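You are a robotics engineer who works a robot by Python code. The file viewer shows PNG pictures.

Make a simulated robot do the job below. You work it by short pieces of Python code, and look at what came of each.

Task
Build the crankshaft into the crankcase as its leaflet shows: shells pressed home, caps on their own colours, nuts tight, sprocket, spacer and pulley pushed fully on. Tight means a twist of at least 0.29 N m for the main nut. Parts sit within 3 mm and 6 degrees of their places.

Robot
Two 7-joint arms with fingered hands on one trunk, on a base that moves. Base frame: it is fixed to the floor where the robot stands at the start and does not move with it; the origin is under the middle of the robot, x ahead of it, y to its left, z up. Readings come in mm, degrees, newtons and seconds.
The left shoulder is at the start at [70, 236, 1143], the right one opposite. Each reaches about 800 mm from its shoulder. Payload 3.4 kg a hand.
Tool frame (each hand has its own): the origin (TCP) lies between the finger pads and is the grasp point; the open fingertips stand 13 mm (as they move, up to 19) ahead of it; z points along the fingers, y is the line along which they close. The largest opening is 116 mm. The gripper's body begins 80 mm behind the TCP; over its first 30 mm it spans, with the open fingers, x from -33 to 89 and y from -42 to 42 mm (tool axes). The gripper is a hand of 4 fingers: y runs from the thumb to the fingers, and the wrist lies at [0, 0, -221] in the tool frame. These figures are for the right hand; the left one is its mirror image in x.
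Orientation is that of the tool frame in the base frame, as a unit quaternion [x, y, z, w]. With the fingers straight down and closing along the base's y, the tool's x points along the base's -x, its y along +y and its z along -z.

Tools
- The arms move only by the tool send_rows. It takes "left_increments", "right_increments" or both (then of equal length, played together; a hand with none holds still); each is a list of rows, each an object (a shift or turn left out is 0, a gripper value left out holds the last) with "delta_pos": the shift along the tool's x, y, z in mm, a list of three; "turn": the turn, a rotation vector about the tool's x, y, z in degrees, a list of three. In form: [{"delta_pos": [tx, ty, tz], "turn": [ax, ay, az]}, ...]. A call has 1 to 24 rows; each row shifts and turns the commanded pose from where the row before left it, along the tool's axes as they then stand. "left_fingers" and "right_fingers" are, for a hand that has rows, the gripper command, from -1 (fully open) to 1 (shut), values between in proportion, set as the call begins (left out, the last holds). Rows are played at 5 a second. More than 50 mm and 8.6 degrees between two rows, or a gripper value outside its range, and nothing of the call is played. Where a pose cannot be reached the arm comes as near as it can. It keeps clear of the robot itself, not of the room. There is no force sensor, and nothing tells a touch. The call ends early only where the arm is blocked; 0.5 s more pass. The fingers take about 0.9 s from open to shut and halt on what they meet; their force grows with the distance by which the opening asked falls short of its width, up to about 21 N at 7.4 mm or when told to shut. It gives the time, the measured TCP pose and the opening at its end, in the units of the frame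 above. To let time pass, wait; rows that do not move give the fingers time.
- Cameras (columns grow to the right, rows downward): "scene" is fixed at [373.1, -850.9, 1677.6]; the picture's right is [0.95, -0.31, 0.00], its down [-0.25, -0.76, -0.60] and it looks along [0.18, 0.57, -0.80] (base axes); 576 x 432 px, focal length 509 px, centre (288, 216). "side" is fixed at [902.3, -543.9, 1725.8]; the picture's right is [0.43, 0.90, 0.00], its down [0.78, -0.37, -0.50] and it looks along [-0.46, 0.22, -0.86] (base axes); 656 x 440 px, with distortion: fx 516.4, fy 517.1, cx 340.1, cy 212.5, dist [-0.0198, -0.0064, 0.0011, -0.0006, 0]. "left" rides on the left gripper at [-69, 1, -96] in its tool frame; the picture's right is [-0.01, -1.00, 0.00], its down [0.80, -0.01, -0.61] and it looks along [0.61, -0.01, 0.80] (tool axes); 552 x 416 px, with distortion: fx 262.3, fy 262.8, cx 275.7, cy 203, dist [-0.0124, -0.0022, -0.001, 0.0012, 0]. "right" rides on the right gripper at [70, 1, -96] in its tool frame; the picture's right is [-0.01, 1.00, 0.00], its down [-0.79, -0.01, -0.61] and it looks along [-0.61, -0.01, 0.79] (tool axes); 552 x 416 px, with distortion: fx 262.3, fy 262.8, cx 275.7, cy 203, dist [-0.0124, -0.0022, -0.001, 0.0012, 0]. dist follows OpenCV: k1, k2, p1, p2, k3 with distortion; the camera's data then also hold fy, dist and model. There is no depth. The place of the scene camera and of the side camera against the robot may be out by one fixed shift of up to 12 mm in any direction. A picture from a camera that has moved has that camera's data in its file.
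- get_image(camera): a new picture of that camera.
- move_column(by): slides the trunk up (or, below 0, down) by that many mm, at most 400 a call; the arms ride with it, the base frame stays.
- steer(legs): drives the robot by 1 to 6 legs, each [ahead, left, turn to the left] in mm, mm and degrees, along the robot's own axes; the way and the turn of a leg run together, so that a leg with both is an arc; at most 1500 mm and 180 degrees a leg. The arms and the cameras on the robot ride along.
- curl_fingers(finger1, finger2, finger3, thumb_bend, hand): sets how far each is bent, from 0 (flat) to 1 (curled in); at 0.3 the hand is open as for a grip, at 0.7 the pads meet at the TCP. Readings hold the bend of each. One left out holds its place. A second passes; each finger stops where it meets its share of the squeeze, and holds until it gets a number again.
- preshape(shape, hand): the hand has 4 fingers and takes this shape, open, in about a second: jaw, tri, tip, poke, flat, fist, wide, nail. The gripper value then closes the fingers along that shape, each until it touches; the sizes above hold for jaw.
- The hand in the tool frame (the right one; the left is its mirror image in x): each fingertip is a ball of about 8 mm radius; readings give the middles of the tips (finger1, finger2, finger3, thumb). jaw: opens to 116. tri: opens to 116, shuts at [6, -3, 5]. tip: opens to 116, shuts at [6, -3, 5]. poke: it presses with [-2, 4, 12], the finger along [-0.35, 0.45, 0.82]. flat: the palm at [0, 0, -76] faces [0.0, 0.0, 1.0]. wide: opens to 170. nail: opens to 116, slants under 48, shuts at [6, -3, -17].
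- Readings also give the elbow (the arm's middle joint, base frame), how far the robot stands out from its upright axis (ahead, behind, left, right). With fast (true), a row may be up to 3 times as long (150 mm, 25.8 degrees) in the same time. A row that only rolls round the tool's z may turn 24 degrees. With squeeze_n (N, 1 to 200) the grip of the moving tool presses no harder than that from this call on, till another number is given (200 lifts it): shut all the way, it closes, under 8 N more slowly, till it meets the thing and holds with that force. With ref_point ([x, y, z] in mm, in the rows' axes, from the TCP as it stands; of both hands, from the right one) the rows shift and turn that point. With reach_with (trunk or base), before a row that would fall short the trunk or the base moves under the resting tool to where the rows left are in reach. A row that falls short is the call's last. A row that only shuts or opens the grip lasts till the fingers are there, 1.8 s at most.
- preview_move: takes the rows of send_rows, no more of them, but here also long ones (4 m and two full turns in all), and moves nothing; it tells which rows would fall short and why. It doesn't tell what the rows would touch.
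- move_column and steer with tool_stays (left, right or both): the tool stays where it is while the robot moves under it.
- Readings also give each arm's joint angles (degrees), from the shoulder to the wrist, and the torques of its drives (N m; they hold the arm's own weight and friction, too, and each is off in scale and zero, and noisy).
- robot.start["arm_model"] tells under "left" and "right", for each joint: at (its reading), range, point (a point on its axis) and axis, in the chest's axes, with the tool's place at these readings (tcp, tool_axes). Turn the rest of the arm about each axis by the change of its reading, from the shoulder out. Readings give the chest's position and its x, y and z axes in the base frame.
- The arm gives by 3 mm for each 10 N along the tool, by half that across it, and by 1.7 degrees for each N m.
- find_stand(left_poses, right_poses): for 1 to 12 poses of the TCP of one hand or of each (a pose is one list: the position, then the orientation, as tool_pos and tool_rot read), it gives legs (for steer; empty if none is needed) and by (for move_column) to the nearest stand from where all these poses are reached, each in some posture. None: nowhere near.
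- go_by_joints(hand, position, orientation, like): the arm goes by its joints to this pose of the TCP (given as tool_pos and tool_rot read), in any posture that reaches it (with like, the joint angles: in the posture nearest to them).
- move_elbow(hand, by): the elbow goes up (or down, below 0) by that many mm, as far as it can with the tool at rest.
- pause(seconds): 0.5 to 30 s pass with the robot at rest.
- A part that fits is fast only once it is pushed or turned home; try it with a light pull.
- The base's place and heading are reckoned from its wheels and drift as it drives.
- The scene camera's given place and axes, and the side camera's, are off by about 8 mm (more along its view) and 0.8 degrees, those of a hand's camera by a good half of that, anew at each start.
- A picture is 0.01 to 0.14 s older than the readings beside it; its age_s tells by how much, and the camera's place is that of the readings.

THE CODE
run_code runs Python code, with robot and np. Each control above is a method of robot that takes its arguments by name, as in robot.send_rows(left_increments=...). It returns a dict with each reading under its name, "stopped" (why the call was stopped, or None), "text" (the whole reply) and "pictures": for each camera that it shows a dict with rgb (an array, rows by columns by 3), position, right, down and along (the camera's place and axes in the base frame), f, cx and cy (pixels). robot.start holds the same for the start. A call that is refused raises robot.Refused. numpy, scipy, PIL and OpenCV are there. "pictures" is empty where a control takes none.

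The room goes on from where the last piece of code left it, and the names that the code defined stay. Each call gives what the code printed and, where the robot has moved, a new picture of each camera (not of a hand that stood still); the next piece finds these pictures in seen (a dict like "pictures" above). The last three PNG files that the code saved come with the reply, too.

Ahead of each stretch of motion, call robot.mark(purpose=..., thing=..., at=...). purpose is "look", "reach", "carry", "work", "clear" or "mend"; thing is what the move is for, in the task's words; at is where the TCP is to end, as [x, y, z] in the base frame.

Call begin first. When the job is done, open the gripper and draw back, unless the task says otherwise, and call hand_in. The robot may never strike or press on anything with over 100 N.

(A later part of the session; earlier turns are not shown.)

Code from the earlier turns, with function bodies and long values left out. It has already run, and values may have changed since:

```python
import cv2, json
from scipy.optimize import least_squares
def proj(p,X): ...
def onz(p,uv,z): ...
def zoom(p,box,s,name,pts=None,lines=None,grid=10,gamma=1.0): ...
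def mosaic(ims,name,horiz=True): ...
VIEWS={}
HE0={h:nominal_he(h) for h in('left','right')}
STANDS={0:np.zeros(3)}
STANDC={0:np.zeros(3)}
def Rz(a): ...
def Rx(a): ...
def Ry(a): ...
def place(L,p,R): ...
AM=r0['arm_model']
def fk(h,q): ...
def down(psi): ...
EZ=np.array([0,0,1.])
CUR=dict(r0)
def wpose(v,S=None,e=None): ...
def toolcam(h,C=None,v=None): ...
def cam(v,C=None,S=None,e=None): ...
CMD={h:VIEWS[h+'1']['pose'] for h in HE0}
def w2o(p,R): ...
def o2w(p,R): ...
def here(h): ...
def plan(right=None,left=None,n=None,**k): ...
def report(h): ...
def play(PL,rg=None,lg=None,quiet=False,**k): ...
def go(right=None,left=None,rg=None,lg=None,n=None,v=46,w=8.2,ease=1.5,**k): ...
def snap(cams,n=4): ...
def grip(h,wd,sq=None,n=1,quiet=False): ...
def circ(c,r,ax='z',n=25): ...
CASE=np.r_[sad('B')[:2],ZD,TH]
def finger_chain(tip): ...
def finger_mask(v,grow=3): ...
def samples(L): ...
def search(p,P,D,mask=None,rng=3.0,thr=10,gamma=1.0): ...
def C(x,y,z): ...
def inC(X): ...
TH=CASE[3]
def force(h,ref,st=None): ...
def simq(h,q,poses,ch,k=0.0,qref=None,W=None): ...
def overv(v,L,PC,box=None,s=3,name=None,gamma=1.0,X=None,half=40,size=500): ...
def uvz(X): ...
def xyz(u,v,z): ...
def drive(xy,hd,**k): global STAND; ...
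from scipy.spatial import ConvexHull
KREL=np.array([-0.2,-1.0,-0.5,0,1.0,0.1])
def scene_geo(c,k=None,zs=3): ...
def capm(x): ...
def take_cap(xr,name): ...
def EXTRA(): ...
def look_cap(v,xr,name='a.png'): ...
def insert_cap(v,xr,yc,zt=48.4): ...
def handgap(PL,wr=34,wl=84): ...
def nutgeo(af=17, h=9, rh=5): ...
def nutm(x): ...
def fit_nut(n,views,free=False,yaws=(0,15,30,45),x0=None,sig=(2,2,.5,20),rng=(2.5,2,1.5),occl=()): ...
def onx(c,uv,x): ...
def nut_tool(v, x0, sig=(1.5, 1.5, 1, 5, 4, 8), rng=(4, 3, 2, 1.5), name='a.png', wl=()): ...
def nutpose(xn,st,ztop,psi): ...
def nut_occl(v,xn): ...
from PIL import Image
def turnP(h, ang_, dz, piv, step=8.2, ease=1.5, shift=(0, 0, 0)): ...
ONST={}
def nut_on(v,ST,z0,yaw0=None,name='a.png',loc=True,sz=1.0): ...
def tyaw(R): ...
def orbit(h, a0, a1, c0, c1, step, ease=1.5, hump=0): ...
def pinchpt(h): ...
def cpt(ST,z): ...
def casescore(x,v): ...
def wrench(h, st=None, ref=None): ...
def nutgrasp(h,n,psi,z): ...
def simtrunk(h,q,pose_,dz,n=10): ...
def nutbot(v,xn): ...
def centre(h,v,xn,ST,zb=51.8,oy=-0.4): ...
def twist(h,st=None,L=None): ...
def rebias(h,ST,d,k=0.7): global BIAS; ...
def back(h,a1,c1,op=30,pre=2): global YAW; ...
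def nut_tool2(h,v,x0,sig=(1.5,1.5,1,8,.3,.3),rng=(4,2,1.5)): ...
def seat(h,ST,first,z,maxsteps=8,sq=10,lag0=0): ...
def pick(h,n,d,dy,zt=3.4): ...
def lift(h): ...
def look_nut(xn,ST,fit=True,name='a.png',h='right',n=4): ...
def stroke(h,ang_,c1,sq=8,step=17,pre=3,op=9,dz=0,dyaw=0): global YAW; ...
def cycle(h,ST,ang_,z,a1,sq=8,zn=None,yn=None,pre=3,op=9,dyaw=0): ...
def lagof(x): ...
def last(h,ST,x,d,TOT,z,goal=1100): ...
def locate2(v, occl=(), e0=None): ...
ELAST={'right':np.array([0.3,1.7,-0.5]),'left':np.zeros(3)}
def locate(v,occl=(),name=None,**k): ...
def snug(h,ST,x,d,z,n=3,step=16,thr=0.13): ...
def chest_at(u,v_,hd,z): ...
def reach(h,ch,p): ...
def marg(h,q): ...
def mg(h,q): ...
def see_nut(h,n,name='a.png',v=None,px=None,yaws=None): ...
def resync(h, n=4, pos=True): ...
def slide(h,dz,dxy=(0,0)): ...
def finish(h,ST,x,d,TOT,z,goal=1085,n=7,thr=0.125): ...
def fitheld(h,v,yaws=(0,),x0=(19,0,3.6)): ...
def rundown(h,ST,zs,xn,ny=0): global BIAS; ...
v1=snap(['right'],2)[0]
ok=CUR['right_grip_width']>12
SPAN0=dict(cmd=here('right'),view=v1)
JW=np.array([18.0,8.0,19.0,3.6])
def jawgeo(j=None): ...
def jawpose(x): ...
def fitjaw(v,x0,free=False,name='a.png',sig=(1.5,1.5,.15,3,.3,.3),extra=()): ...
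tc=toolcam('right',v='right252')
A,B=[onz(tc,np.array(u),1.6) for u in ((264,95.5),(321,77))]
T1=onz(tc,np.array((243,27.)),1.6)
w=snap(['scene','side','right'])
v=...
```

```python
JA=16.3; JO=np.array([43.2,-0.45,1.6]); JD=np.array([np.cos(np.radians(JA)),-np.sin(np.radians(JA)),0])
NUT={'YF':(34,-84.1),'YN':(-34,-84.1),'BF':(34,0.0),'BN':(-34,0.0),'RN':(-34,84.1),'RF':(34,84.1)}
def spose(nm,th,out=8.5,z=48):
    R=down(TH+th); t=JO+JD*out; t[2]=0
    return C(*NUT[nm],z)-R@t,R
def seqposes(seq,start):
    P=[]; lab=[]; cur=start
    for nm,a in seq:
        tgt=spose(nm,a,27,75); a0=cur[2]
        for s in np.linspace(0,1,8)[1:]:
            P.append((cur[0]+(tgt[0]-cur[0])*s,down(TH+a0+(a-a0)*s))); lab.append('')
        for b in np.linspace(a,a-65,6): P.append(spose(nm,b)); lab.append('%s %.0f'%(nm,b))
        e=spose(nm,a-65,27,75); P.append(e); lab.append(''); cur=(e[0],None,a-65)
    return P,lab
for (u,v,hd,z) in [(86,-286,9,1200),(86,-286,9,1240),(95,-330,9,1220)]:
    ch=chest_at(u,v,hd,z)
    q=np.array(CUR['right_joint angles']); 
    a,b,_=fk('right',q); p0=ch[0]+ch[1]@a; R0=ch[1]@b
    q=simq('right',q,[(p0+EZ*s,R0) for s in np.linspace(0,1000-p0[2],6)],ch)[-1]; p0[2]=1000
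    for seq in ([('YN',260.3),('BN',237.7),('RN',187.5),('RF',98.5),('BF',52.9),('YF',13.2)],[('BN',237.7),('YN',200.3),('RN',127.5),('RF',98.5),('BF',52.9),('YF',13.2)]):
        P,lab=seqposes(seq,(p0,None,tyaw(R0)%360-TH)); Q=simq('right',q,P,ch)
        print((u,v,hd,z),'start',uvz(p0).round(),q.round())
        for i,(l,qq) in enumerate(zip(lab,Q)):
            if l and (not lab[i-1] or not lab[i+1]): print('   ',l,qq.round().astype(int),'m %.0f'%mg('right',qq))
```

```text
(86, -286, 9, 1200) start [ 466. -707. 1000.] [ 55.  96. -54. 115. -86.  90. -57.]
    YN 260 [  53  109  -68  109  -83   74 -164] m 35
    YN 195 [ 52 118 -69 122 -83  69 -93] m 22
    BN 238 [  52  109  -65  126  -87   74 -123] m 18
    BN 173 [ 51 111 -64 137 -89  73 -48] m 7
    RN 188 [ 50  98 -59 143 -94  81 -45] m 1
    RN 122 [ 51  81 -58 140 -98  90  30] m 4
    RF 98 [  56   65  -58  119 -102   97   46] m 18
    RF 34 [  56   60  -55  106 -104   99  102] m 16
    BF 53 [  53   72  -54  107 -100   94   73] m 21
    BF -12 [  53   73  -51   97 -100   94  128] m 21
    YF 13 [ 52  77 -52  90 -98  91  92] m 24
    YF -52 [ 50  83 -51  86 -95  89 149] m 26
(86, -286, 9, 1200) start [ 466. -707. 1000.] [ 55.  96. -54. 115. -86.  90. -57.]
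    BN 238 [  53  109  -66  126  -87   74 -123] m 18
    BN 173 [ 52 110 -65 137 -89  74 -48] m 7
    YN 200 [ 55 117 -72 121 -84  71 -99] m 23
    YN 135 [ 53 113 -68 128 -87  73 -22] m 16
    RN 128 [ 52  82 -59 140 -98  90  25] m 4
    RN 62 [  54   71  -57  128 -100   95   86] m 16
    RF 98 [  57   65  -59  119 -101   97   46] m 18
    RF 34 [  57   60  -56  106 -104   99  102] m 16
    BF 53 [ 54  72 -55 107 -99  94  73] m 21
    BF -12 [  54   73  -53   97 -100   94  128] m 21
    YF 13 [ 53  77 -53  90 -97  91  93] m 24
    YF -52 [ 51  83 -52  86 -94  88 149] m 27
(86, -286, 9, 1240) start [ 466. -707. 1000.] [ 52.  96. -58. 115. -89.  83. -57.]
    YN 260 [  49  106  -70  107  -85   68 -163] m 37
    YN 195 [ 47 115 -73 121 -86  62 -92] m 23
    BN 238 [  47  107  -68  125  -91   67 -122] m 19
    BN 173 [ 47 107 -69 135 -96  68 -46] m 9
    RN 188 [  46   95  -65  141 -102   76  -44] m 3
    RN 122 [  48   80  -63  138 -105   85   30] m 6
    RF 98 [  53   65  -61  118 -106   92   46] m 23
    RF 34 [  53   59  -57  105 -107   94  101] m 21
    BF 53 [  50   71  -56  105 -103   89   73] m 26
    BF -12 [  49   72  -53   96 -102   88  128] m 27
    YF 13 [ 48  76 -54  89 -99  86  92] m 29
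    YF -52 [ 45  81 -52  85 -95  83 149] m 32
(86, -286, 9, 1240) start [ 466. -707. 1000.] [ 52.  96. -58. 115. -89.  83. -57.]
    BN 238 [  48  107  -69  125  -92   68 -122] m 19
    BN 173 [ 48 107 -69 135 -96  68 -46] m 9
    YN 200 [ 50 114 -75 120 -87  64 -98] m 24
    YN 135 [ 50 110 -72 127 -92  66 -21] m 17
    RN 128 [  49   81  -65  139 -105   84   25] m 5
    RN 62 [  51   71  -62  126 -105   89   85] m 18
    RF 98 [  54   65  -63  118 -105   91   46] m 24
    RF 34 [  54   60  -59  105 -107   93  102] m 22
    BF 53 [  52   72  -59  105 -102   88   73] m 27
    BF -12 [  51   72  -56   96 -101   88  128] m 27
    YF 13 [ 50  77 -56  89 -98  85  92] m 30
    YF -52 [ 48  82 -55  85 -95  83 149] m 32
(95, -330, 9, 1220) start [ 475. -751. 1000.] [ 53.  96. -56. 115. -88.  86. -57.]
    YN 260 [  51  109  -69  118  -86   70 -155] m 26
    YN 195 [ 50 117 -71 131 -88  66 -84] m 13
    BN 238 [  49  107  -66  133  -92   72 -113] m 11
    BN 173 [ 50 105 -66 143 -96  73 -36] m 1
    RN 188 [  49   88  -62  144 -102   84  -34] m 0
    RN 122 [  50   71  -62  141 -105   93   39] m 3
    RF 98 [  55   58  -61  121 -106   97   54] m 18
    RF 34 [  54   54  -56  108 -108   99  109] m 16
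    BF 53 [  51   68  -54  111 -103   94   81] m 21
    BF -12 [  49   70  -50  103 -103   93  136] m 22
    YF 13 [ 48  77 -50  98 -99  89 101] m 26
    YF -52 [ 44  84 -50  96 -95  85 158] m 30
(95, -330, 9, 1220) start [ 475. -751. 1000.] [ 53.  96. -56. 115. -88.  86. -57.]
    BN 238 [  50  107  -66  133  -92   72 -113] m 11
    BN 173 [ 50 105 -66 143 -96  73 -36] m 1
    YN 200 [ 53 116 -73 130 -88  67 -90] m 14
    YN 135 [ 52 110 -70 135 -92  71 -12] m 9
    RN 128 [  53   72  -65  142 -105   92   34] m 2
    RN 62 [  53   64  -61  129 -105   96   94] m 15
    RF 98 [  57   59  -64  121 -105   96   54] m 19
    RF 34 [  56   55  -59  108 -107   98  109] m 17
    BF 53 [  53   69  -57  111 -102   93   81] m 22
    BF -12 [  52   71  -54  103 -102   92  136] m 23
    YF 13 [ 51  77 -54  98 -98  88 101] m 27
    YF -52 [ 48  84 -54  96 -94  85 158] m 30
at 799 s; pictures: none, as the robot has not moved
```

```python
seqA=[('YN',260.3),('BN',237.7),('RN',187.5),('RF',98.5),('BF',52.9),('YF',13.2)]
seqB=[('BN',237.7),('YN',200.3),('RN',127.5),('RF',98.5),('BF',52.9),('YF',13.2)]
for (u,v,hd,z) in [(86,-240,9,1230),(60,-250,9,1230),(86,-220,14,1230),(70,-230,14,1210),(90,-200,9,1210),(90,-240,21,1210),(60,-270,21,1210),(90,-170,9,1210)]:
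    ch=chest_at(u,v,hd,z)
    q=np.array(CUR['right_joint angles']); 
    a,b,_=fk('right',q); p0=ch[0]+ch[1]@a; R0=ch[1]@b
    q=simq('right',q,[(p0+EZ*s,R0) for s in np.linspace(0,1000-p0[2],6)],ch)[-1]; p0[2]=1000
    for seq in (seqA,seqB):
        P,lab=seqposes(seq,(p0,None,tyaw(R0)%360-TH))
        # put back
        pe,Re=P[-1]; a0=13.2-65+TH; pb=SPAN0['cmd'][0]
        for s in np.linspace(0,1,14)[1:]: P.append((pe+(pb+EZ*150-pe)*s,down(a0+(188-a0)*s))); lab.append('')
        for s in (100,50,0): P.append((pb+EZ*s,down(188))); lab.append('')
        Q=np.array(simq('right',q,P,ch)); m=[mg('right',qq) for qq in Q[:-16]]
        print((u,v,hd,z),'min margin %.0f'%min(m),'J4 %d..%d'%(Q[:-16,3].min(),Q[:-16,3].max()),'J2 max %d'%Q[:,1].max(),'J7 %d..%d'%(Q[:,6].min(),Q[:,6].max()),'back',Q[-1].round().astype(int),'m back %.0f'%min(mg('right',qq) for qq in Q[-16:]))
```

```text
(86, -240, 9, 1230) min margin 3 J4 68..141 J2 max 120 J7 -172..139 back [  53   38  -77   89 -118   80  -39] m back 18
(86, -240, 9, 1230) min margin 2 J4 68..142 J2 max 120 J7 -136..139 back [  53   38  -77   89 -118   79  -38] m back 18
(60, -250, 9, 1230) min margin 7 J4 62..137 J2 max 115 J7 -172..139 back [  55   33  -76   81 -118   80  -42] m back 17
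(60, -250, 9, 1230) min margin 7 J4 62..136 J2 max 114 J7 -133..139 back [  56   33  -77   81 -117   79  -42] m back 18
(86, -220, 14, 1230) min margin 0 J4 67..143 J2 max 129 J7 -172..135 back [  50   49  -75   96 -117   77  -38] m back 20
(86, -220, 14, 1230) min margin 0 J4 67..144 J2 max 129 J7 -143..135 back [  48   49  -72   96 -118   78  -38] m back 18
(70, -230, 14, 1210) min margin 2 J4 65..141 J2 max 127 J7 -172..136 back [  52   46  -72   94 -116   81  -39] m back 16
(70, -230, 14, 1210) min margin 2 J4 65..142 J2 max 127 J7 -140..136 back [  51   46  -71   94 -117   82  -39] m back 15
(90, -200, 9, 1210) min margin 4 J4 58..139 J2 max 122 J7 -172..131 back [  52   45  -73   95 -117   81  -42] m back 16
(90, -200, 9, 1210) min margin 3 J4 58..140 J2 max 122 J7 -144..131 back [  51   45  -72   95 -117   82  -42] m back 15
(90, -240, 21, 1210) min margin 0 J4 77..144 J2 max 143 J7 -172..136 back [  49   59  -74  106 -115   77  -31] m back 20
(90, -240, 21, 1210) min margin 0 J4 77..144 J2 max 144 J7 -144..136 back [  42   58  -66  106 -118   80  -32] m back 17
(60, -270, 21, 1210) min margin 0 J4 77..144 J2 max 136 J7 -172..142 back [  49   50  -70   97 -116   81  -33] m back 16
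(60, -270, 21, 1210) min margin 0 J4 77..144 J2 max 137 J7 -136..142 back [  48   50  -69   97 -117   81  -33] m back 15
(90, -170, 9, 1210) min margin 7 J4 46..137 J2 max 123 J7 -172..124 back [  50   49  -71   95 -116   80  -45] m back 16
(90, -170, 9, 1210) min margin 6 J4 46..137 J2 max 122 J7 -150..124 back [  50   49  -70   95 -116   81  -46] m back 16
at 799 s; pictures: none, as the robot has not moved
```

```python
robot.mark(purpose='carry',thing='spanner to the main nuts',at=[545,-640,1005])
p,R=here('right')
tgt=p+np.array([-15,-2,0])+EZ*(1003-p[2])
go(right=[(p+EZ*40,R),(tgt,R)],v=40)
print(CUR['right_fingertips'])
xy=w2o(xyz(56,-252,0),np.eye(3))[0]; print(xy)
drive(xy[:2],9.7)
for h in HE0: report(h)
print(uvz(here('right')[0]),inC(here('right')[0]),tyaw(here('right')[1])%360)
w=snap(['side','right']); print(w)
```

```text
right t 801.5 w [ 589.33 -322.6  1000.7 ] meas-cmd [ 1.02  0.18 -2.3 ] [ 0.25 -0.21  0.12] grip 18.5 
   q [51.6, 100.5, -50.9, 118.7, -83.8, 87.7, -56.9] tq [5.54, 6.44, 6.37, -0.49, -0.04, 0.05, 0.06] chest z 1199.7
[[19.6, 16.6, 4.1], [-19.0, 16.4, 3.8], [-18.9, -12.7, 3.9], [19.3, -15.4, 3.5]]
[  86.19 -242.77    0.  ]
base [84.9, -241.6, 10.0] t 803.5
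left t 803.5 w [384.   100.84 928.6 ] meas-cmd [-0.18 -7.7  -1.4 ] [ 0.12 -0.1  -0.11] grip 69.9 
   q [33.7, 79.5, -41.8, 132.1, -101.6, 90.0, 137.9] tq [3.73, 7.1, 4.7, 1.19, -0.14, 0.06, 0.01] chest z 1200.6
right t 803.5 w [ 507.95 -610.69 1001.3 ] meas-cmd [ 0.88 -5.85 -1.7 ] [ 0.11 -0.12 -0.18] grip 18.4 
   q [51.6, 100.4, -50.9, 118.6, -83.8, 87.7, -56.9] tq [5.59, 6.01, 6.36, -0.58, 0.01, 0.07, 0.0] chest z 1200.6
[ 425.02 -665.11 1003.  ] [-42.84   0.31 103.68] 176.7
views ['side254', 'right254']
['side254', 'right254']
at 803 s; pictures: scene, right, left, side
```

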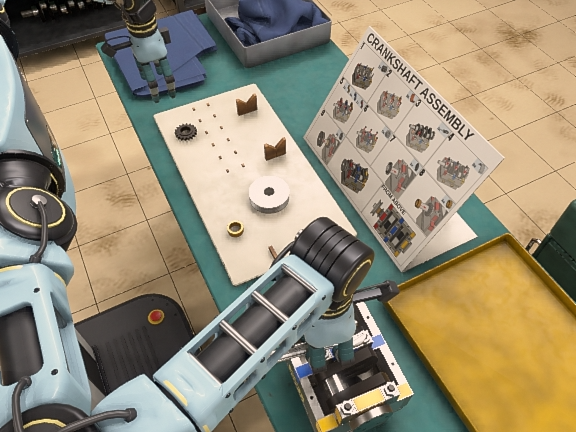

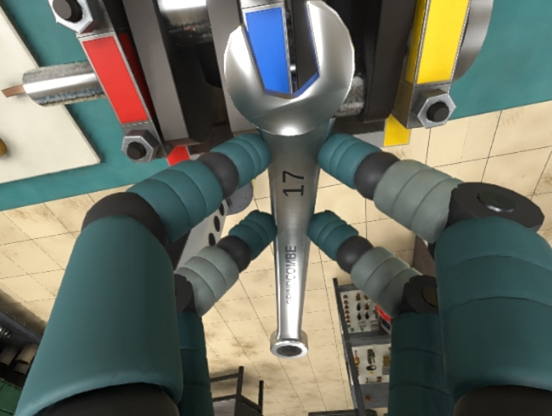

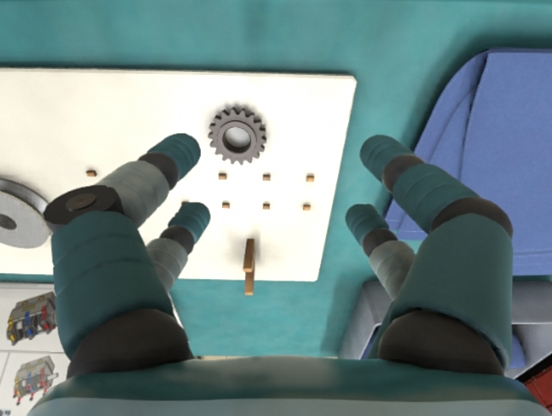

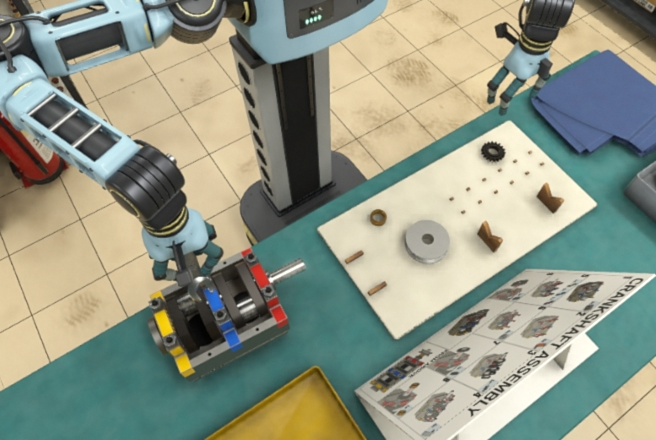

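```python
for h in HE0: CMD[h]=(CMD[h][0]+[0,-6.0,0],CMD[h][1])
print(ELAST, STANDS, STANDC)
```

```text
{'right': array([ 0.11, -1.44,  0.07]), 'left': array([0., 0., 0.])} {0: array([0., 0., 0.]), 1: array([-2.12, -1.05, -0.26]), 2: array([-2.58, -1.23, -0.26]), 3: array([-1.3 , -2.96, -0.73]), 4: array([-0.23, -5.42, -0.73]), 5: array([-0.23, -5.42, -0.73])} {0: array([0., 0., 0.]), 1: array([ 480., -300.,    0.]), 2: array([ 520., -400.,    0.]), 3: array([ 520., -400.,    0.]), 4: array([ 520., -400.,    0.]), 5: array([ 520., -400.,    0.])}
at 803 s; pictures: none, as the robot has not moved
```

```python
_fm=finger_mask
SPOLY=np.array([(484,52),(465,70),(452,110),(450,150),(462,195),(490,235),(522,262),(540,310),(555,450),(555,665),(543,690),(560,714),(600,714),(617,690),(605,665),(617,460),(640,310),(668,238),(695,200),(708,150),(708,100),(692,50),(660,12),(630,2),(615,8),(633,148),(585,188),(540,180),(490,57)])/2
SPANNER=True
def finger_mask(v,grow=3):
    m=_fm(v,grow)
    if SPANNER and VIEWS[v]['cam']=='right':
        s=np.zeros_like(m); cv2.fillPoly(s,[SPOLY.round().astype(np.int32)],255); m=np.maximum(m,cv2.dilate(s,np.ones((2*grow+3,2*grow+3),np.uint8)))
    return m
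def nutocc(skip=None):
    L0,P0=nutgeo(17,9.3,5.1); out=[]
    for s,(z,a) in ONST.items():
        if s!=skip: out+=place(P0,C(s[0],s[1],z),Rz(TH+a))
    return out
def nutlines(skip=None):
    L0,P0=nutgeo(17,9.3,5.1); out=[]
    for s,(z,a) in ONST.items():
        if s!=skip: out+=place(L0,C(s[0],s[1],z),Rz(TH+a))
    return out
v='right254'; VIEWS[v]['cmd']=CMD['right']
for e0 in ([0,0,0],[0,5,0],[0,-5,0],[5,0,0],[-5,0,0]): locate2(v,nutocc(),e0)
```

```text
right254 score 96 eps [ 0.59  1.09 -1.2   0.09  0.08 -0.07]
tool in case [-41.84  -3.69 101.11] [ -0.05  -0.32 172.91] cmd [-43.29  -5.68 103.68]
right254 score 93 eps [ 0.65  1.17 -1.14  0.07  0.08 -0.09]
tool in case [-41.78  -3.62 101.17] [ -0.04  -0.28 172.88] cmd [-43.29  -5.68 103.68]
right254 score 45 eps [ 2.61 -4.55 -1.71  0.01 -0.    0.03]
tool in case [-40.18  -9.45 100.6 ] [ -0.18  -0.19 173.01] cmd [-43.29  -5.68 103.68]
right254 score 87 eps [ 1.23  1.19  0.03 -0.09 -0.01 -0.04]
tool in case [-41.2   -3.63 102.35] [ -0.2   -0.05 172.93] cmd [-43.29  -5.68 103.68]
right254 score 73 eps [-0.67  0.75 -0.23  0.05 -0.08  0.17]
tool in case [-43.12  -3.95 102.08] [ -0.3   -0.27 173.15] cmd [-43.29  -5.68 103.68]
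at 803 s; pictures: none, as the robot has not moved
```

```python
STANDS[5][:2]+=[0.6,1.1]; ELAST['right']=np.array([0,0,-0.8]); locate2('right254',nutocc(),[0,0,-1])
L_,PC_=scene_geo(cam('right254')['position'])
def eqs(PC): return [ConvexHull(Q).equations for Q in PC]
def pdist(X,E): return np.min([ (X@e[:,:3].T+e[:,3]).max(1) for e in E],0)
def fingerpts():
    out=[]
    for tip in CUR['right_fingertips']:
        out.append(np.r_[tip,9.5])
        for c,r in finger_chain(tip): out.append(np.r_[c,r])
    return np.array(out)
FP=fingerpts(); print(FP.round(0)[:6])
HP=np.array([[x,y,6.5,3] for x in np.linspace(-155,30,24) for y in (-6,6)])
def sweepcheck(nm,a,b):
    E=eqs(list(scene_geo(cam('right254')['position'])[1])+nutocc()); res=[]
    for th,out in [(a,28),(a,18)]+[(t,8.5) for t in np.linspace(a,b,8)]+[(b,20)]:
        p,R=spose(nm,th,out); S=np.r_[FP,HP]; d=pdist(S[:,:3]@R.T+p,E)-S[:,3]; res.append('%d:%.0f/%.0f'%(th,d[:len(FP)].min(),d[len(FP):].min()))
    print(nm,' '.join(res))
for nm,a in seqB+[('YN',260.3),('RN',187.5),('RF',38.5),('BN',177.7)]: sweepcheck(nm,a,a-70)
```

```text
right254 score 99 eps [-0.02 -0.05 -1.32  0.1   0.08 -0.09]
tool in case [-41.85  -3.73 100.99] [ -0.05  -0.33 172.89] cmd [-42.62  -4.62 103.68]
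[[ 20.  17.   4.  10.]
 [ 20.  24. -82.  13.]
 [ 20.  45. -37.  12.]
 [ 20.  26. -10.  10.]
 [ 20.  17.   4.   8.]
 [-19.  16.   3.  10.]]
BN 237:4/9 237:1/12 237:0/4 227:8/4 217:12/4 207:12/5 197:9/4 187:7/5 177:10/6 167:7/5 167:16/17
YN 200:21/18 200:15/10 200:10/4 190:6/4 180:10/6 170:8/6 160:4/4 150:7/4 140:11/4 130:13/5 130:18/12
RN 127:25/17 127:19/11 127:13/5 117:10/4 107:7/5 97:9/7 87:12/8 77:9/7 67:5/6 57:1/4 57:12/14
RF 98:22/21 98:15/15 98:9/7 88:12/8 78:9/7 68:6/6 58:6/4 48:9/4 38:11/4 28:13/5 28:21/13
BF 52:5/12 52:4/11 52:4/4 42:11/4 32:12/5 22:11/4 12:7/4 2:9/6 -7:9/6 -17:5/4 -17:14/16
YF 13:20/21 13:13/12 13:7/4 3:9/6 -6:9/6 -16:6/5 -26:6/4 -36:10/4 -46:12/5 -56:12/4 -56:21/13
YN 260:20/14 260:10/15 260:7/8 250:6/6 240:5/4 230:9/4 220:11/4 210:13/5 200:10/4 190:6/4 190:17/15
RN 187:24/23 187:16/14 187:7/5 177:10/6 167:7/5 157:4/4 147:8/4 137:11/4 127:13/5 117:10/4 117:18/11
RF 38:23/15 38:17/9 38:11/4 28:13/5 18:9/4 8:7/5 -1:10/6 -11:7/5 -21:4/4 -31:8/4 -31:11/13
BN 177:29/25 177:19/15 177:10/6 167:7/5 157:4/4 147:8/4 137:8/4 127:4/5 117:-1/4 107:-2/4 107:-2/7
at 803 s; pictures: none, as the robot has not moved
```

```python
PCs=list(scene_geo(cam('right254')['position'])[1])+nutocc(); E=eqs(PCs)
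for nm,th,out in [('BN',237.7,8.5),('BN',237.7,18),('BN',237.7,28),('BF',52.9,8.5),('BF',52.9,18)]:
    p,R=spose(nm,th,out); X=FP[:,:3]@R.T+p
    D=np.array([(X@e[:,:3].T+e[:,3]).max(1)-FP[:,3] for e in E]); k,i=np.unravel_index(D.argmin(),D.shape)
    Q=np.array([inC(x) for x in PCs[k]]); print(nm,th,out,'d %.1f'%D.min(),'finger',FP[i].round(),inC(X[i]).round(1),'piece',Q.min(0).round(1),Q.max(0).round(1))
print(KREL)
```

```text
BN 237.7 8.5 d 0.5 finger [-19.  16.   3.  10.] [-55.7 -69.2  45. ] piece [-46.  -94.1  -0.5] [-22.5 -74.1  35. ]
BN 237.7 18 d 1.0 finger [-19.  26. -11.  10.] [-49.7 -83.8  58.6] piece [-38.5 -88.7   0. ] [-29.5 -79.7  50. ]
BN 237.7 28 d 3.9 finger [ 20.  26. -10.  10.] [-31.6 -61.2  57.8] piece [-43.  -93.8  35.5] [-25.  -74.4  44.8]
BF 52.9 8.5 d 4.3 finger [-19.  26. -11.  10.] [53.3 73.3 58.6] piece [24.2 75.2 35.5] [43.8 93.  44.8]
BF 52.9 18 d 4.3 finger [-19.  26. -11.  10.] [56.6 82.2 58.6] piece [24.2 75.2 35.5] [43.8 93.  44.8]
[-0.12 -0.8  -0.6   0.   -0.2   0.1 ]
at 803 s; pictures: none, as the robot has not moved
```

```python
from scipy.spatial import cKDTree
def surf(PCs,step=1.2):
    out=[]
    for Q in PCs:
        Q=np.array(Q); H=ConvexHull(Q)
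        for t in H.simplices:
            a,b,c=Q[t]; n=int(max(np.linalg.norm(b-a),np.linalg.norm(c-a),np.linalg.norm(c-b))/step)+1
            i,j=np.mgrid[0:n+1,0:n+1]; m=i+j<=n; out.append(a+np.outer(i[m]/n,b-a)+np.outer(j[m]/n,c-a))
    P=np.concatenate(out); P=(P-CASE[:3])@Rz(TH); P=P[P[:,2]>15]; return np.unique((P*2).round()/2,axis=0)
SURF=surf(PCs); KD=cKDTree(SURF); print(len(SURF))
def fingerpts():
    out=[]
    for tip in CUR['right_fingertips']:
        out.append(np.r_[tip,9.5]); ch=finger_chain(tip)
        for (a,ra),(b,rb) in zip(ch[:-1],ch[1:]):
            for s in np.linspace(0,1,5)[:-1]: out.append(np.r_[a+(b-a)*s,ra+(rb-ra)*s])
    return np.array(out)
FP=fingerpts()
def sweepcheck(nm,a,b,z=48):
    res=[]
    for th,out in [(a,28),(a,23),(a,18),(a,13)]+[(t,8.5) for t in np.linspace(a,b,8)]+[(b,20)]:
        p,R=spose(nm,th,out,z); S=np.r_[FP,HP]; d=KD.query((S[:,:3]@R.T+p-CASE[:3])@Rz(TH))[0]-S[:,3]; res.append('%d:%.0f'%(th,d[:len(FP)].min()))
    print(nm,' '.join(res))
for nm,a in seqB+[('YN',260.3),('RN',187.5),('RF',38.5),('BN',177.7),('BF',-7)]: sweepcheck(nm,a,a-70)
```

```text
128544
BN 237:7 237:6 237:4 237:3 237:5 227:12 217:14 207:15 197:14 187:14 177:13 167:12 167:21
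YN 200:30 200:26 200:22 200:18 200:14 190:14 180:13 170:12 160:12 150:12 140:13 130:15 130:22
RN 127:29 127:25 127:21 127:18 127:15 117:14 107:14 97:14 87:14 77:11 67:8 57:5 57:14
RF 98:28 98:24 98:19 98:15 98:11 88:14 78:13 68:12 58:12 48:12 38:13 28:15 28:22
BF 52:9 52:10 52:9 52:9 52:9 42:13 32:14 22:15 12:14 2:13 -7:12 -17:12 -17:21
YF 13:31 13:26 13:22 13:18 13:14 3:13 -6:12 -16:12 -26:12 -36:13 -46:15 -56:15 -56:23
YN 260:23 260:19 260:15 260:12 260:9 250:12 240:12 230:12 220:13 210:14 200:14 190:14 190:24
RN 187:31 187:26 187:22 187:18 187:14 177:13 167:12 157:12 147:12 137:14 127:15 117:14 117:24
RF 38:28 38:24 38:20 38:16 38:13 28:15 18:14 8:14 -1:13 -11:12 -21:12 -31:12 -31:21
BN 177:30 177:25 177:21 177:16 177:13 167:12 157:12 147:11 137:8 127:4 117:2 107:-1 107:-2
BF -7:29 -7:25 -7:20 -7:16 -7:12 -17:12 -27:12 -37:10 -47:6 -57:2 -67:0 -77:-4 -77:-6
at 803 s; pictures: none, as the robot has not moved
```

```python
nm='BN'; th=237.7
p1,R1=spose(nm,th,26,58); p0,R0=here('right')
robot.mark(purpose='reach',thing='spanner onto the blue near main nut',at=w2o(*spose(nm,th))[0].round().tolist())
pm,Rm=spose(nm,th,26,82)
PL=plan(right=[(pm,Rm),(p1,R1)],v=30)
for p,R in PL['right']:
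    p,R=o2w(p,R); S=np.r_[FP,HP]; d=KD.query((S[:,:3]@R.T+p-CASE[:3])@Rz(TH))[0]-S[:,3]; print(inC(p).round(),round(tyaw(R)%360),round(d.min()),end='; ')
play(PL)
v=snap(['right'])[0]; locate(v,nutocc())
overv(v,scene_geo(cam(v)['position'])[0]+nutlines(),PCs,box=(130,0,430,200),s=4,name='a.png',gamma=.7)
```

```text
[-43.  -7. 103.] 179 41; [-46. -13. 101.] 186 38; [-48. -19.  98.] 193 35; [-51. -26.  96.] 201 33; [-53. -33.  93.] 208 31; [-56. -39.  90.] 216 31; [-58. -46.  88.] 224 33; [-61. -53.  85.] 231 31; [-63. -59.  81.] 238 26; [-64. -62.  67.] 241 16; [-64. -62.  58.] 241 11; right t 806.3 w [ 490.41 -667.96  956.5 ] meas-cmd [ 0.35  0.12 -0.82] [ 0.26  0.02 -0.03] grip 18.4 
   q [48.5, 108.5, -60.8, 115.0, -83.0, 75.1, -133.2] tq [4.3, 8.28, 5.99, -0.34, -0.01, -0.04, 0.04] chest z 1200.4
views ['right255']
right255 score 38 eps [-0.3  -1.09 -1.11  0.04  0.04 -0.03]
tool in case [-64.13 -61.49  56.55] [   0.08    0.38 -122.34] cmd [-63.87 -61.75  58.  ]
at 806 s; pictures: scene, right, side, a.png
```

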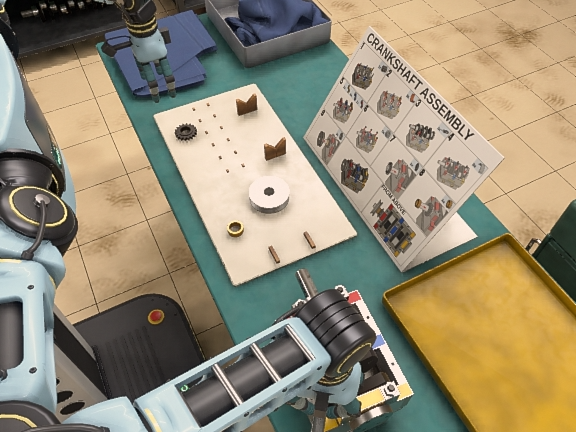

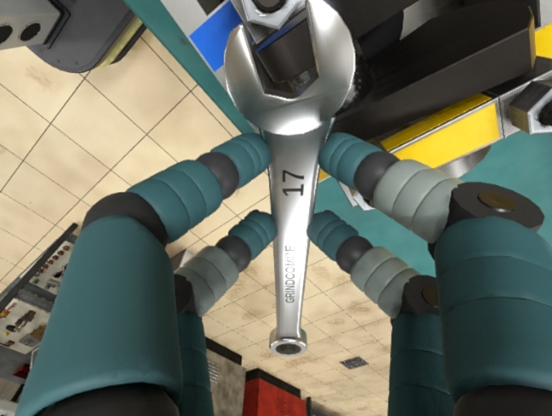

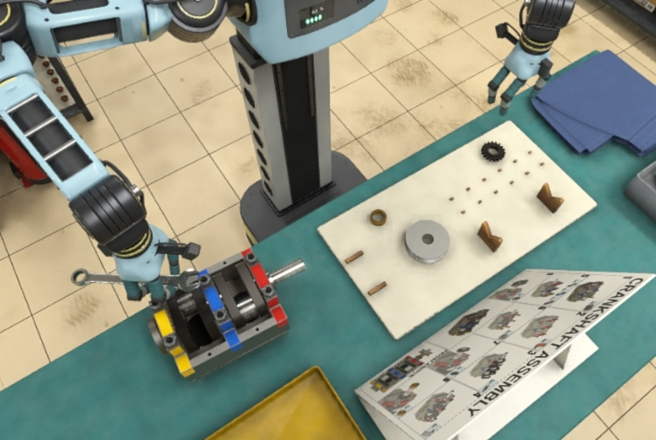

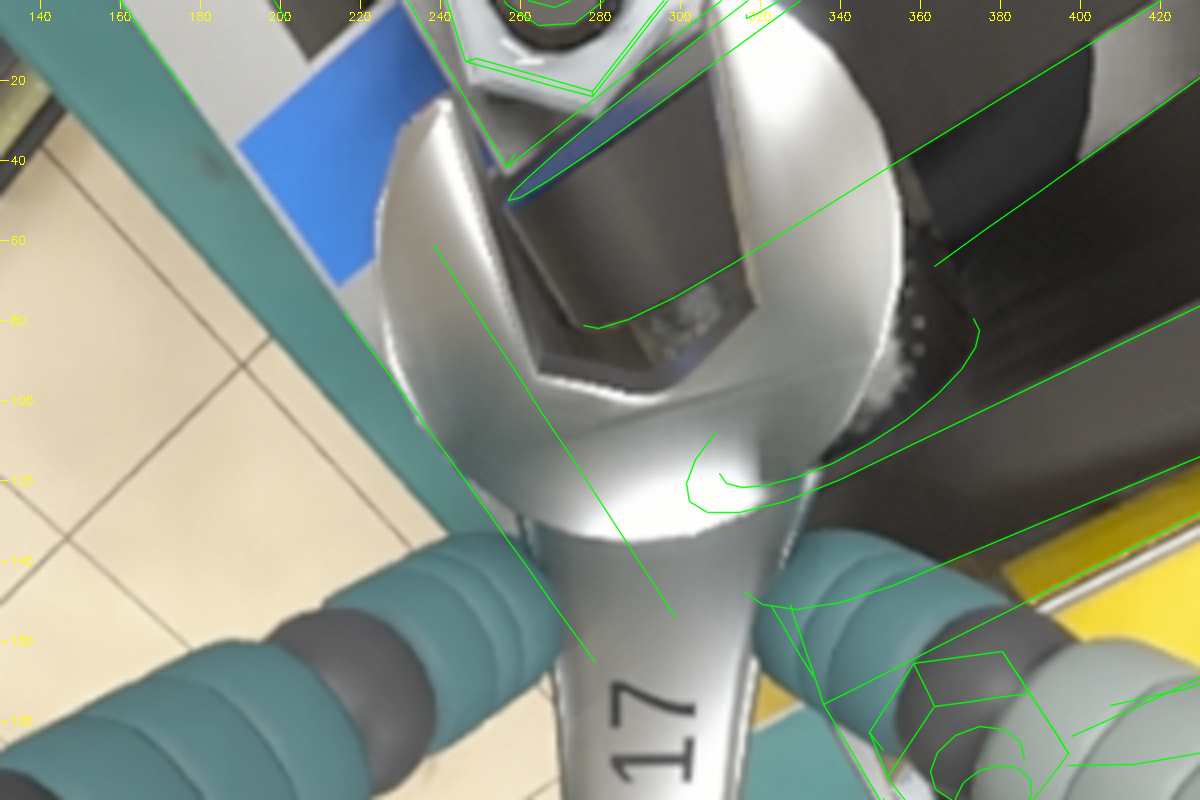

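```python
JX=np.array([43.2,-0.45,1.6,-16.3,0,0])
def nutmodelT(x):
    c=17/np.sqrt(3); P=np.array([[c*np.cos(a),c*np.sin(a),0] for a in np.radians(np.arange(0,361,60))]); L=[np.linspace(a+(b-a)*.1,b-(b-a)*.1,6) for a,b in zip(P[:-1],P[1:])]+[circ([0,0,0],5.1,n=19)]
    return place(L,x[:3],Rz(x[3]))
def nutfit(v,nm,jaw=True,name='a.png',yaw0=None,sy=4):
    global JX
    tc=toolcam('right',v=v); tc['rgb']=VIEWS[v]['pic']['rgb']; tp,tR=wpose(v,e=np.array([0,0,-0.8,0,0,0])); st=NUT[nm]
    pc=tR.T@(C(st[0],st[1]-0.6,44.8)-tp); ty=(tyaw(tR)-TH)
    yaw=ONST[st][1] if yaw0 is None else yaw0
    x0=np.r_[pc,-((yaw-ty+16.3*0+14)%60-14)]; best=None; fm=finger_mask(v,0); sig=np.array([2.5,2.5,0.6,sy])
    for dx in (-2,0,2):
      for dy in (-2,0,2):
        x=x0+[dx,dy,0,0]
        for rg in (4,2.5,1.5):
            P,D=samples(nutmodelT(x)); i,u,n=search(tc,P,D,fm,rg,8,0.8)
            def res(z):
                r=((proj(tc,samples(nutmodelT(z))[0][i])-u)*n).sum(1)/0.5; return np.r_[np.sign(r)*np.sqrt(np.log1p(r**2)),(z-x0)/sig]
            x=least_squares(res,x,x_scale=sig,max_nfev=15).x
        sc=np.exp(-res(x)[:-4]**2).sum()
        if best is None or sc>best[0]: best=(sc,x)
    x=best[1]
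    if jaw: JX=fitjaw(v,JX,name=None,sig=(.7,.7,.05,2,.1,.1))[:6]
    jp,jR=jawpose(JX); o=jR.T@(x[:3]-jp); dyaw=(x[3]-JX[3]+30)%60-30
    nyaw=(ty-x[3])%60
    print(nm,'nut in tool',x,'(pred',x0,') score %.0f | in jaw: out %.2f lat %.2f dz %.1f dyaw %.1f | nut yaw %.1f tool yaw %.1f'%(best[0],o[0],o[1],o[2],dyaw,nyaw,ty%360))
    if name:
        Ls=[proj(tc,l) for l in nutmodelT(x)+place(jawgeo(),jp,jR)]; box=(215,0,365,125)
        mosaic([zoom(tc,box,4.5,None,gamma=.8,grid=20),zoom(tc,box,4.5,None,gamma=.8,grid=20,lines=Ls)],name)
    return dict(x=x,out=o[0],lat=o[1],dyaw=dyaw,nyaw=nyaw,ty=ty,sc=best[0])
r=nutfit('right255','BN')
```

```text
jaw [ 43.14  -0.51   1.62 -15.69  -0.02   0.02]  n 39
BN nut in tool [ 66.46  -7.12  12.46 -15.99] (pred [ 66.43  -6.79  12.32 -16.32] ) score 12 | in jaw: out 24.24 lat -0.05 dz 10.8 dyaw -0.3 | nut yaw 13.7 tool yaw 237.7
at 806 s; pictures: a.png
```

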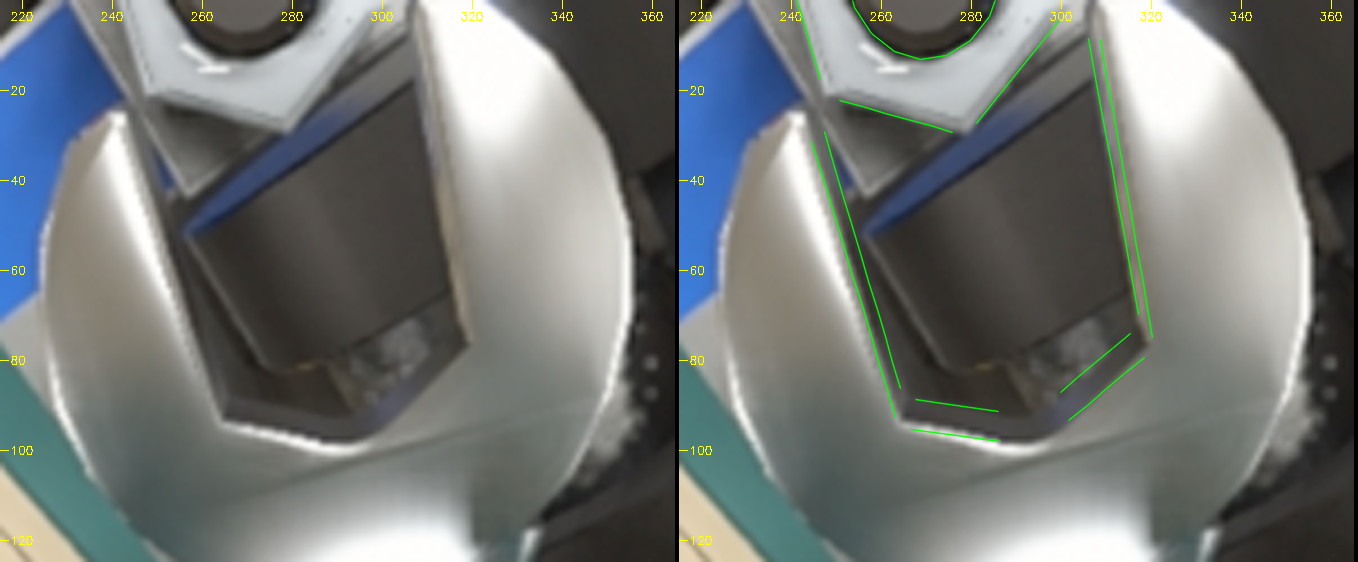

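```python
def jmove(d_out,d_lat,dz=0,dth=0):
    # move the tool so that the nut comes d_out nearer and d_lat across (jaw axes); dth turns about the seat
    p,R=here('right'); jp,jR=jawpose(JX); Rj=R@jR
    p2=p+Rj[:,0]*d_out+Rj[:,1]*d_lat; p2[2]=p[2]+dz
    c=p2+R@(jp+jR[:,0]*8.5); Q=Rz(dth)
    return c+Q@(p2-c),Q@R
go(right=[jmove(-2.5,0,-10)],v=10)
v=snap(['right'])[0]; r=nutfit(v,'BN')
```

```text
right t 807.3 w [ 491.17 -671.07  944.4 ] meas-cmd [ 1.68 -0.53 -2.92] [ 0.35  0.08 -0.03] grip 18.4 
   q [47.7, 108.0, -61.9, 114.3, -83.7, 73.4, -133.4] tq [4.07, 7.6, 5.75, -0.52, -0.04, -0.07, 0.03] chest z 1200.4
views ['right256']
jaw [ 43.19  -0.46   1.63 -16.36  -0.04   0.03]  n 36
BN nut in tool [ 68.36  -8.64   0.99 -17.05] (pred [ 68.69  -8.87   0.85 -16.38] ) score 9 | in jaw: out 26.45 lat -0.76 dz -0.7 dyaw -0.7 | nut yaw 14.7 tool yaw 237.6
at 807 s; pictures: scene, right, side, a.png
```

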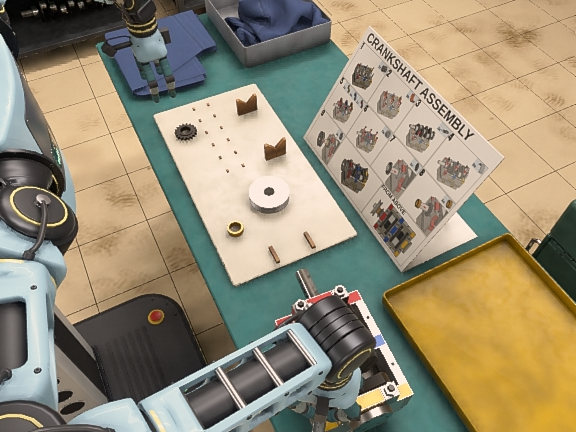

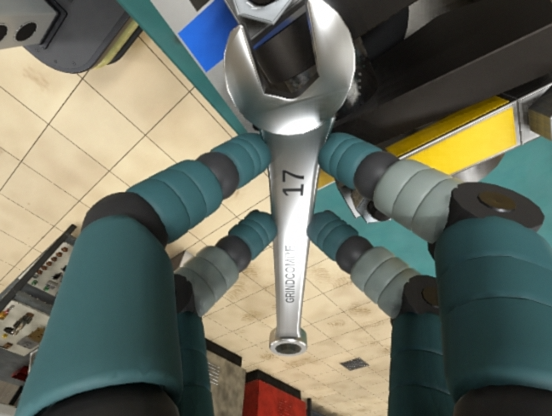

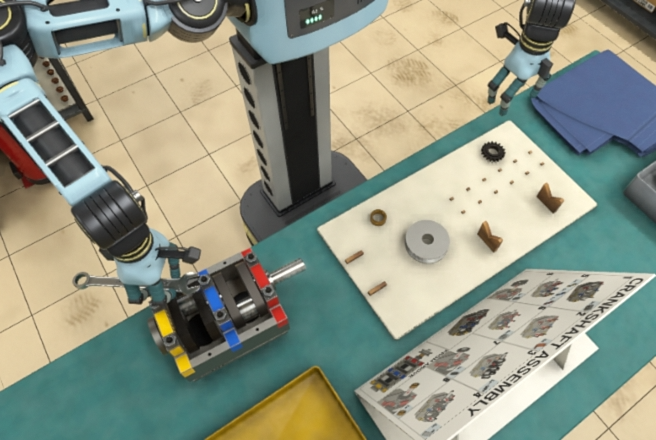

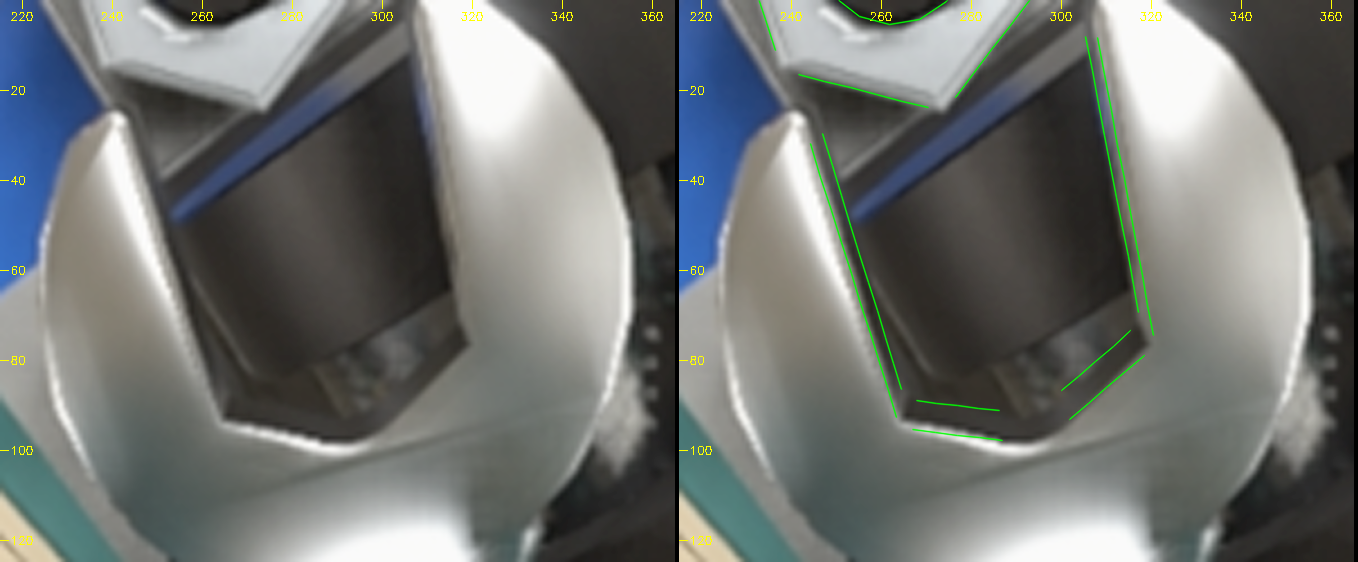

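```python
robot.mark(purpose='work',thing='tighten the blue near main nut with the spanner',at=w2o(*spose('BN',175))[0].round().tolist())
ref=CUR
go(right=[jmove(6,-0.4,1.5)],v=4)
force('right',ref)
v=snap(['right'])[0]; r=nutfit(v,'BN')
```

```text
right t 808.4 w [ 491.36 -663.78  946.  ] meas-cmd [ 0.96  0.81 -2.82] [ 0.35  0.08 -0.03] grip 18.4 
   q [47.6, 107.4, -61.2, 115.0, -84.0, 74.1, -132.1] tq [4.35, 7.45, 6.5, -0.8, -0.04, -0.16, 0.05] chest z 1200.4
   push on the world F [0. 0. 0.] M [0. 0. 0.]
views ['right257']
jaw [ 43.07  -1.02   1.64 -13.84  -0.05   0.02]  n 48
BN nut in tool [ 62.95  -6.62   2.6  -15.32] (pred [ 62.15  -6.01   2.4  -16.32] ) score 14 | in jaw: out 20.65 lat -0.67 dz 1.0 dyaw -1.5 | nut yaw 13.0 tool yaw 237.7
at 808 s; pictures: scene, right, side, a.png
```

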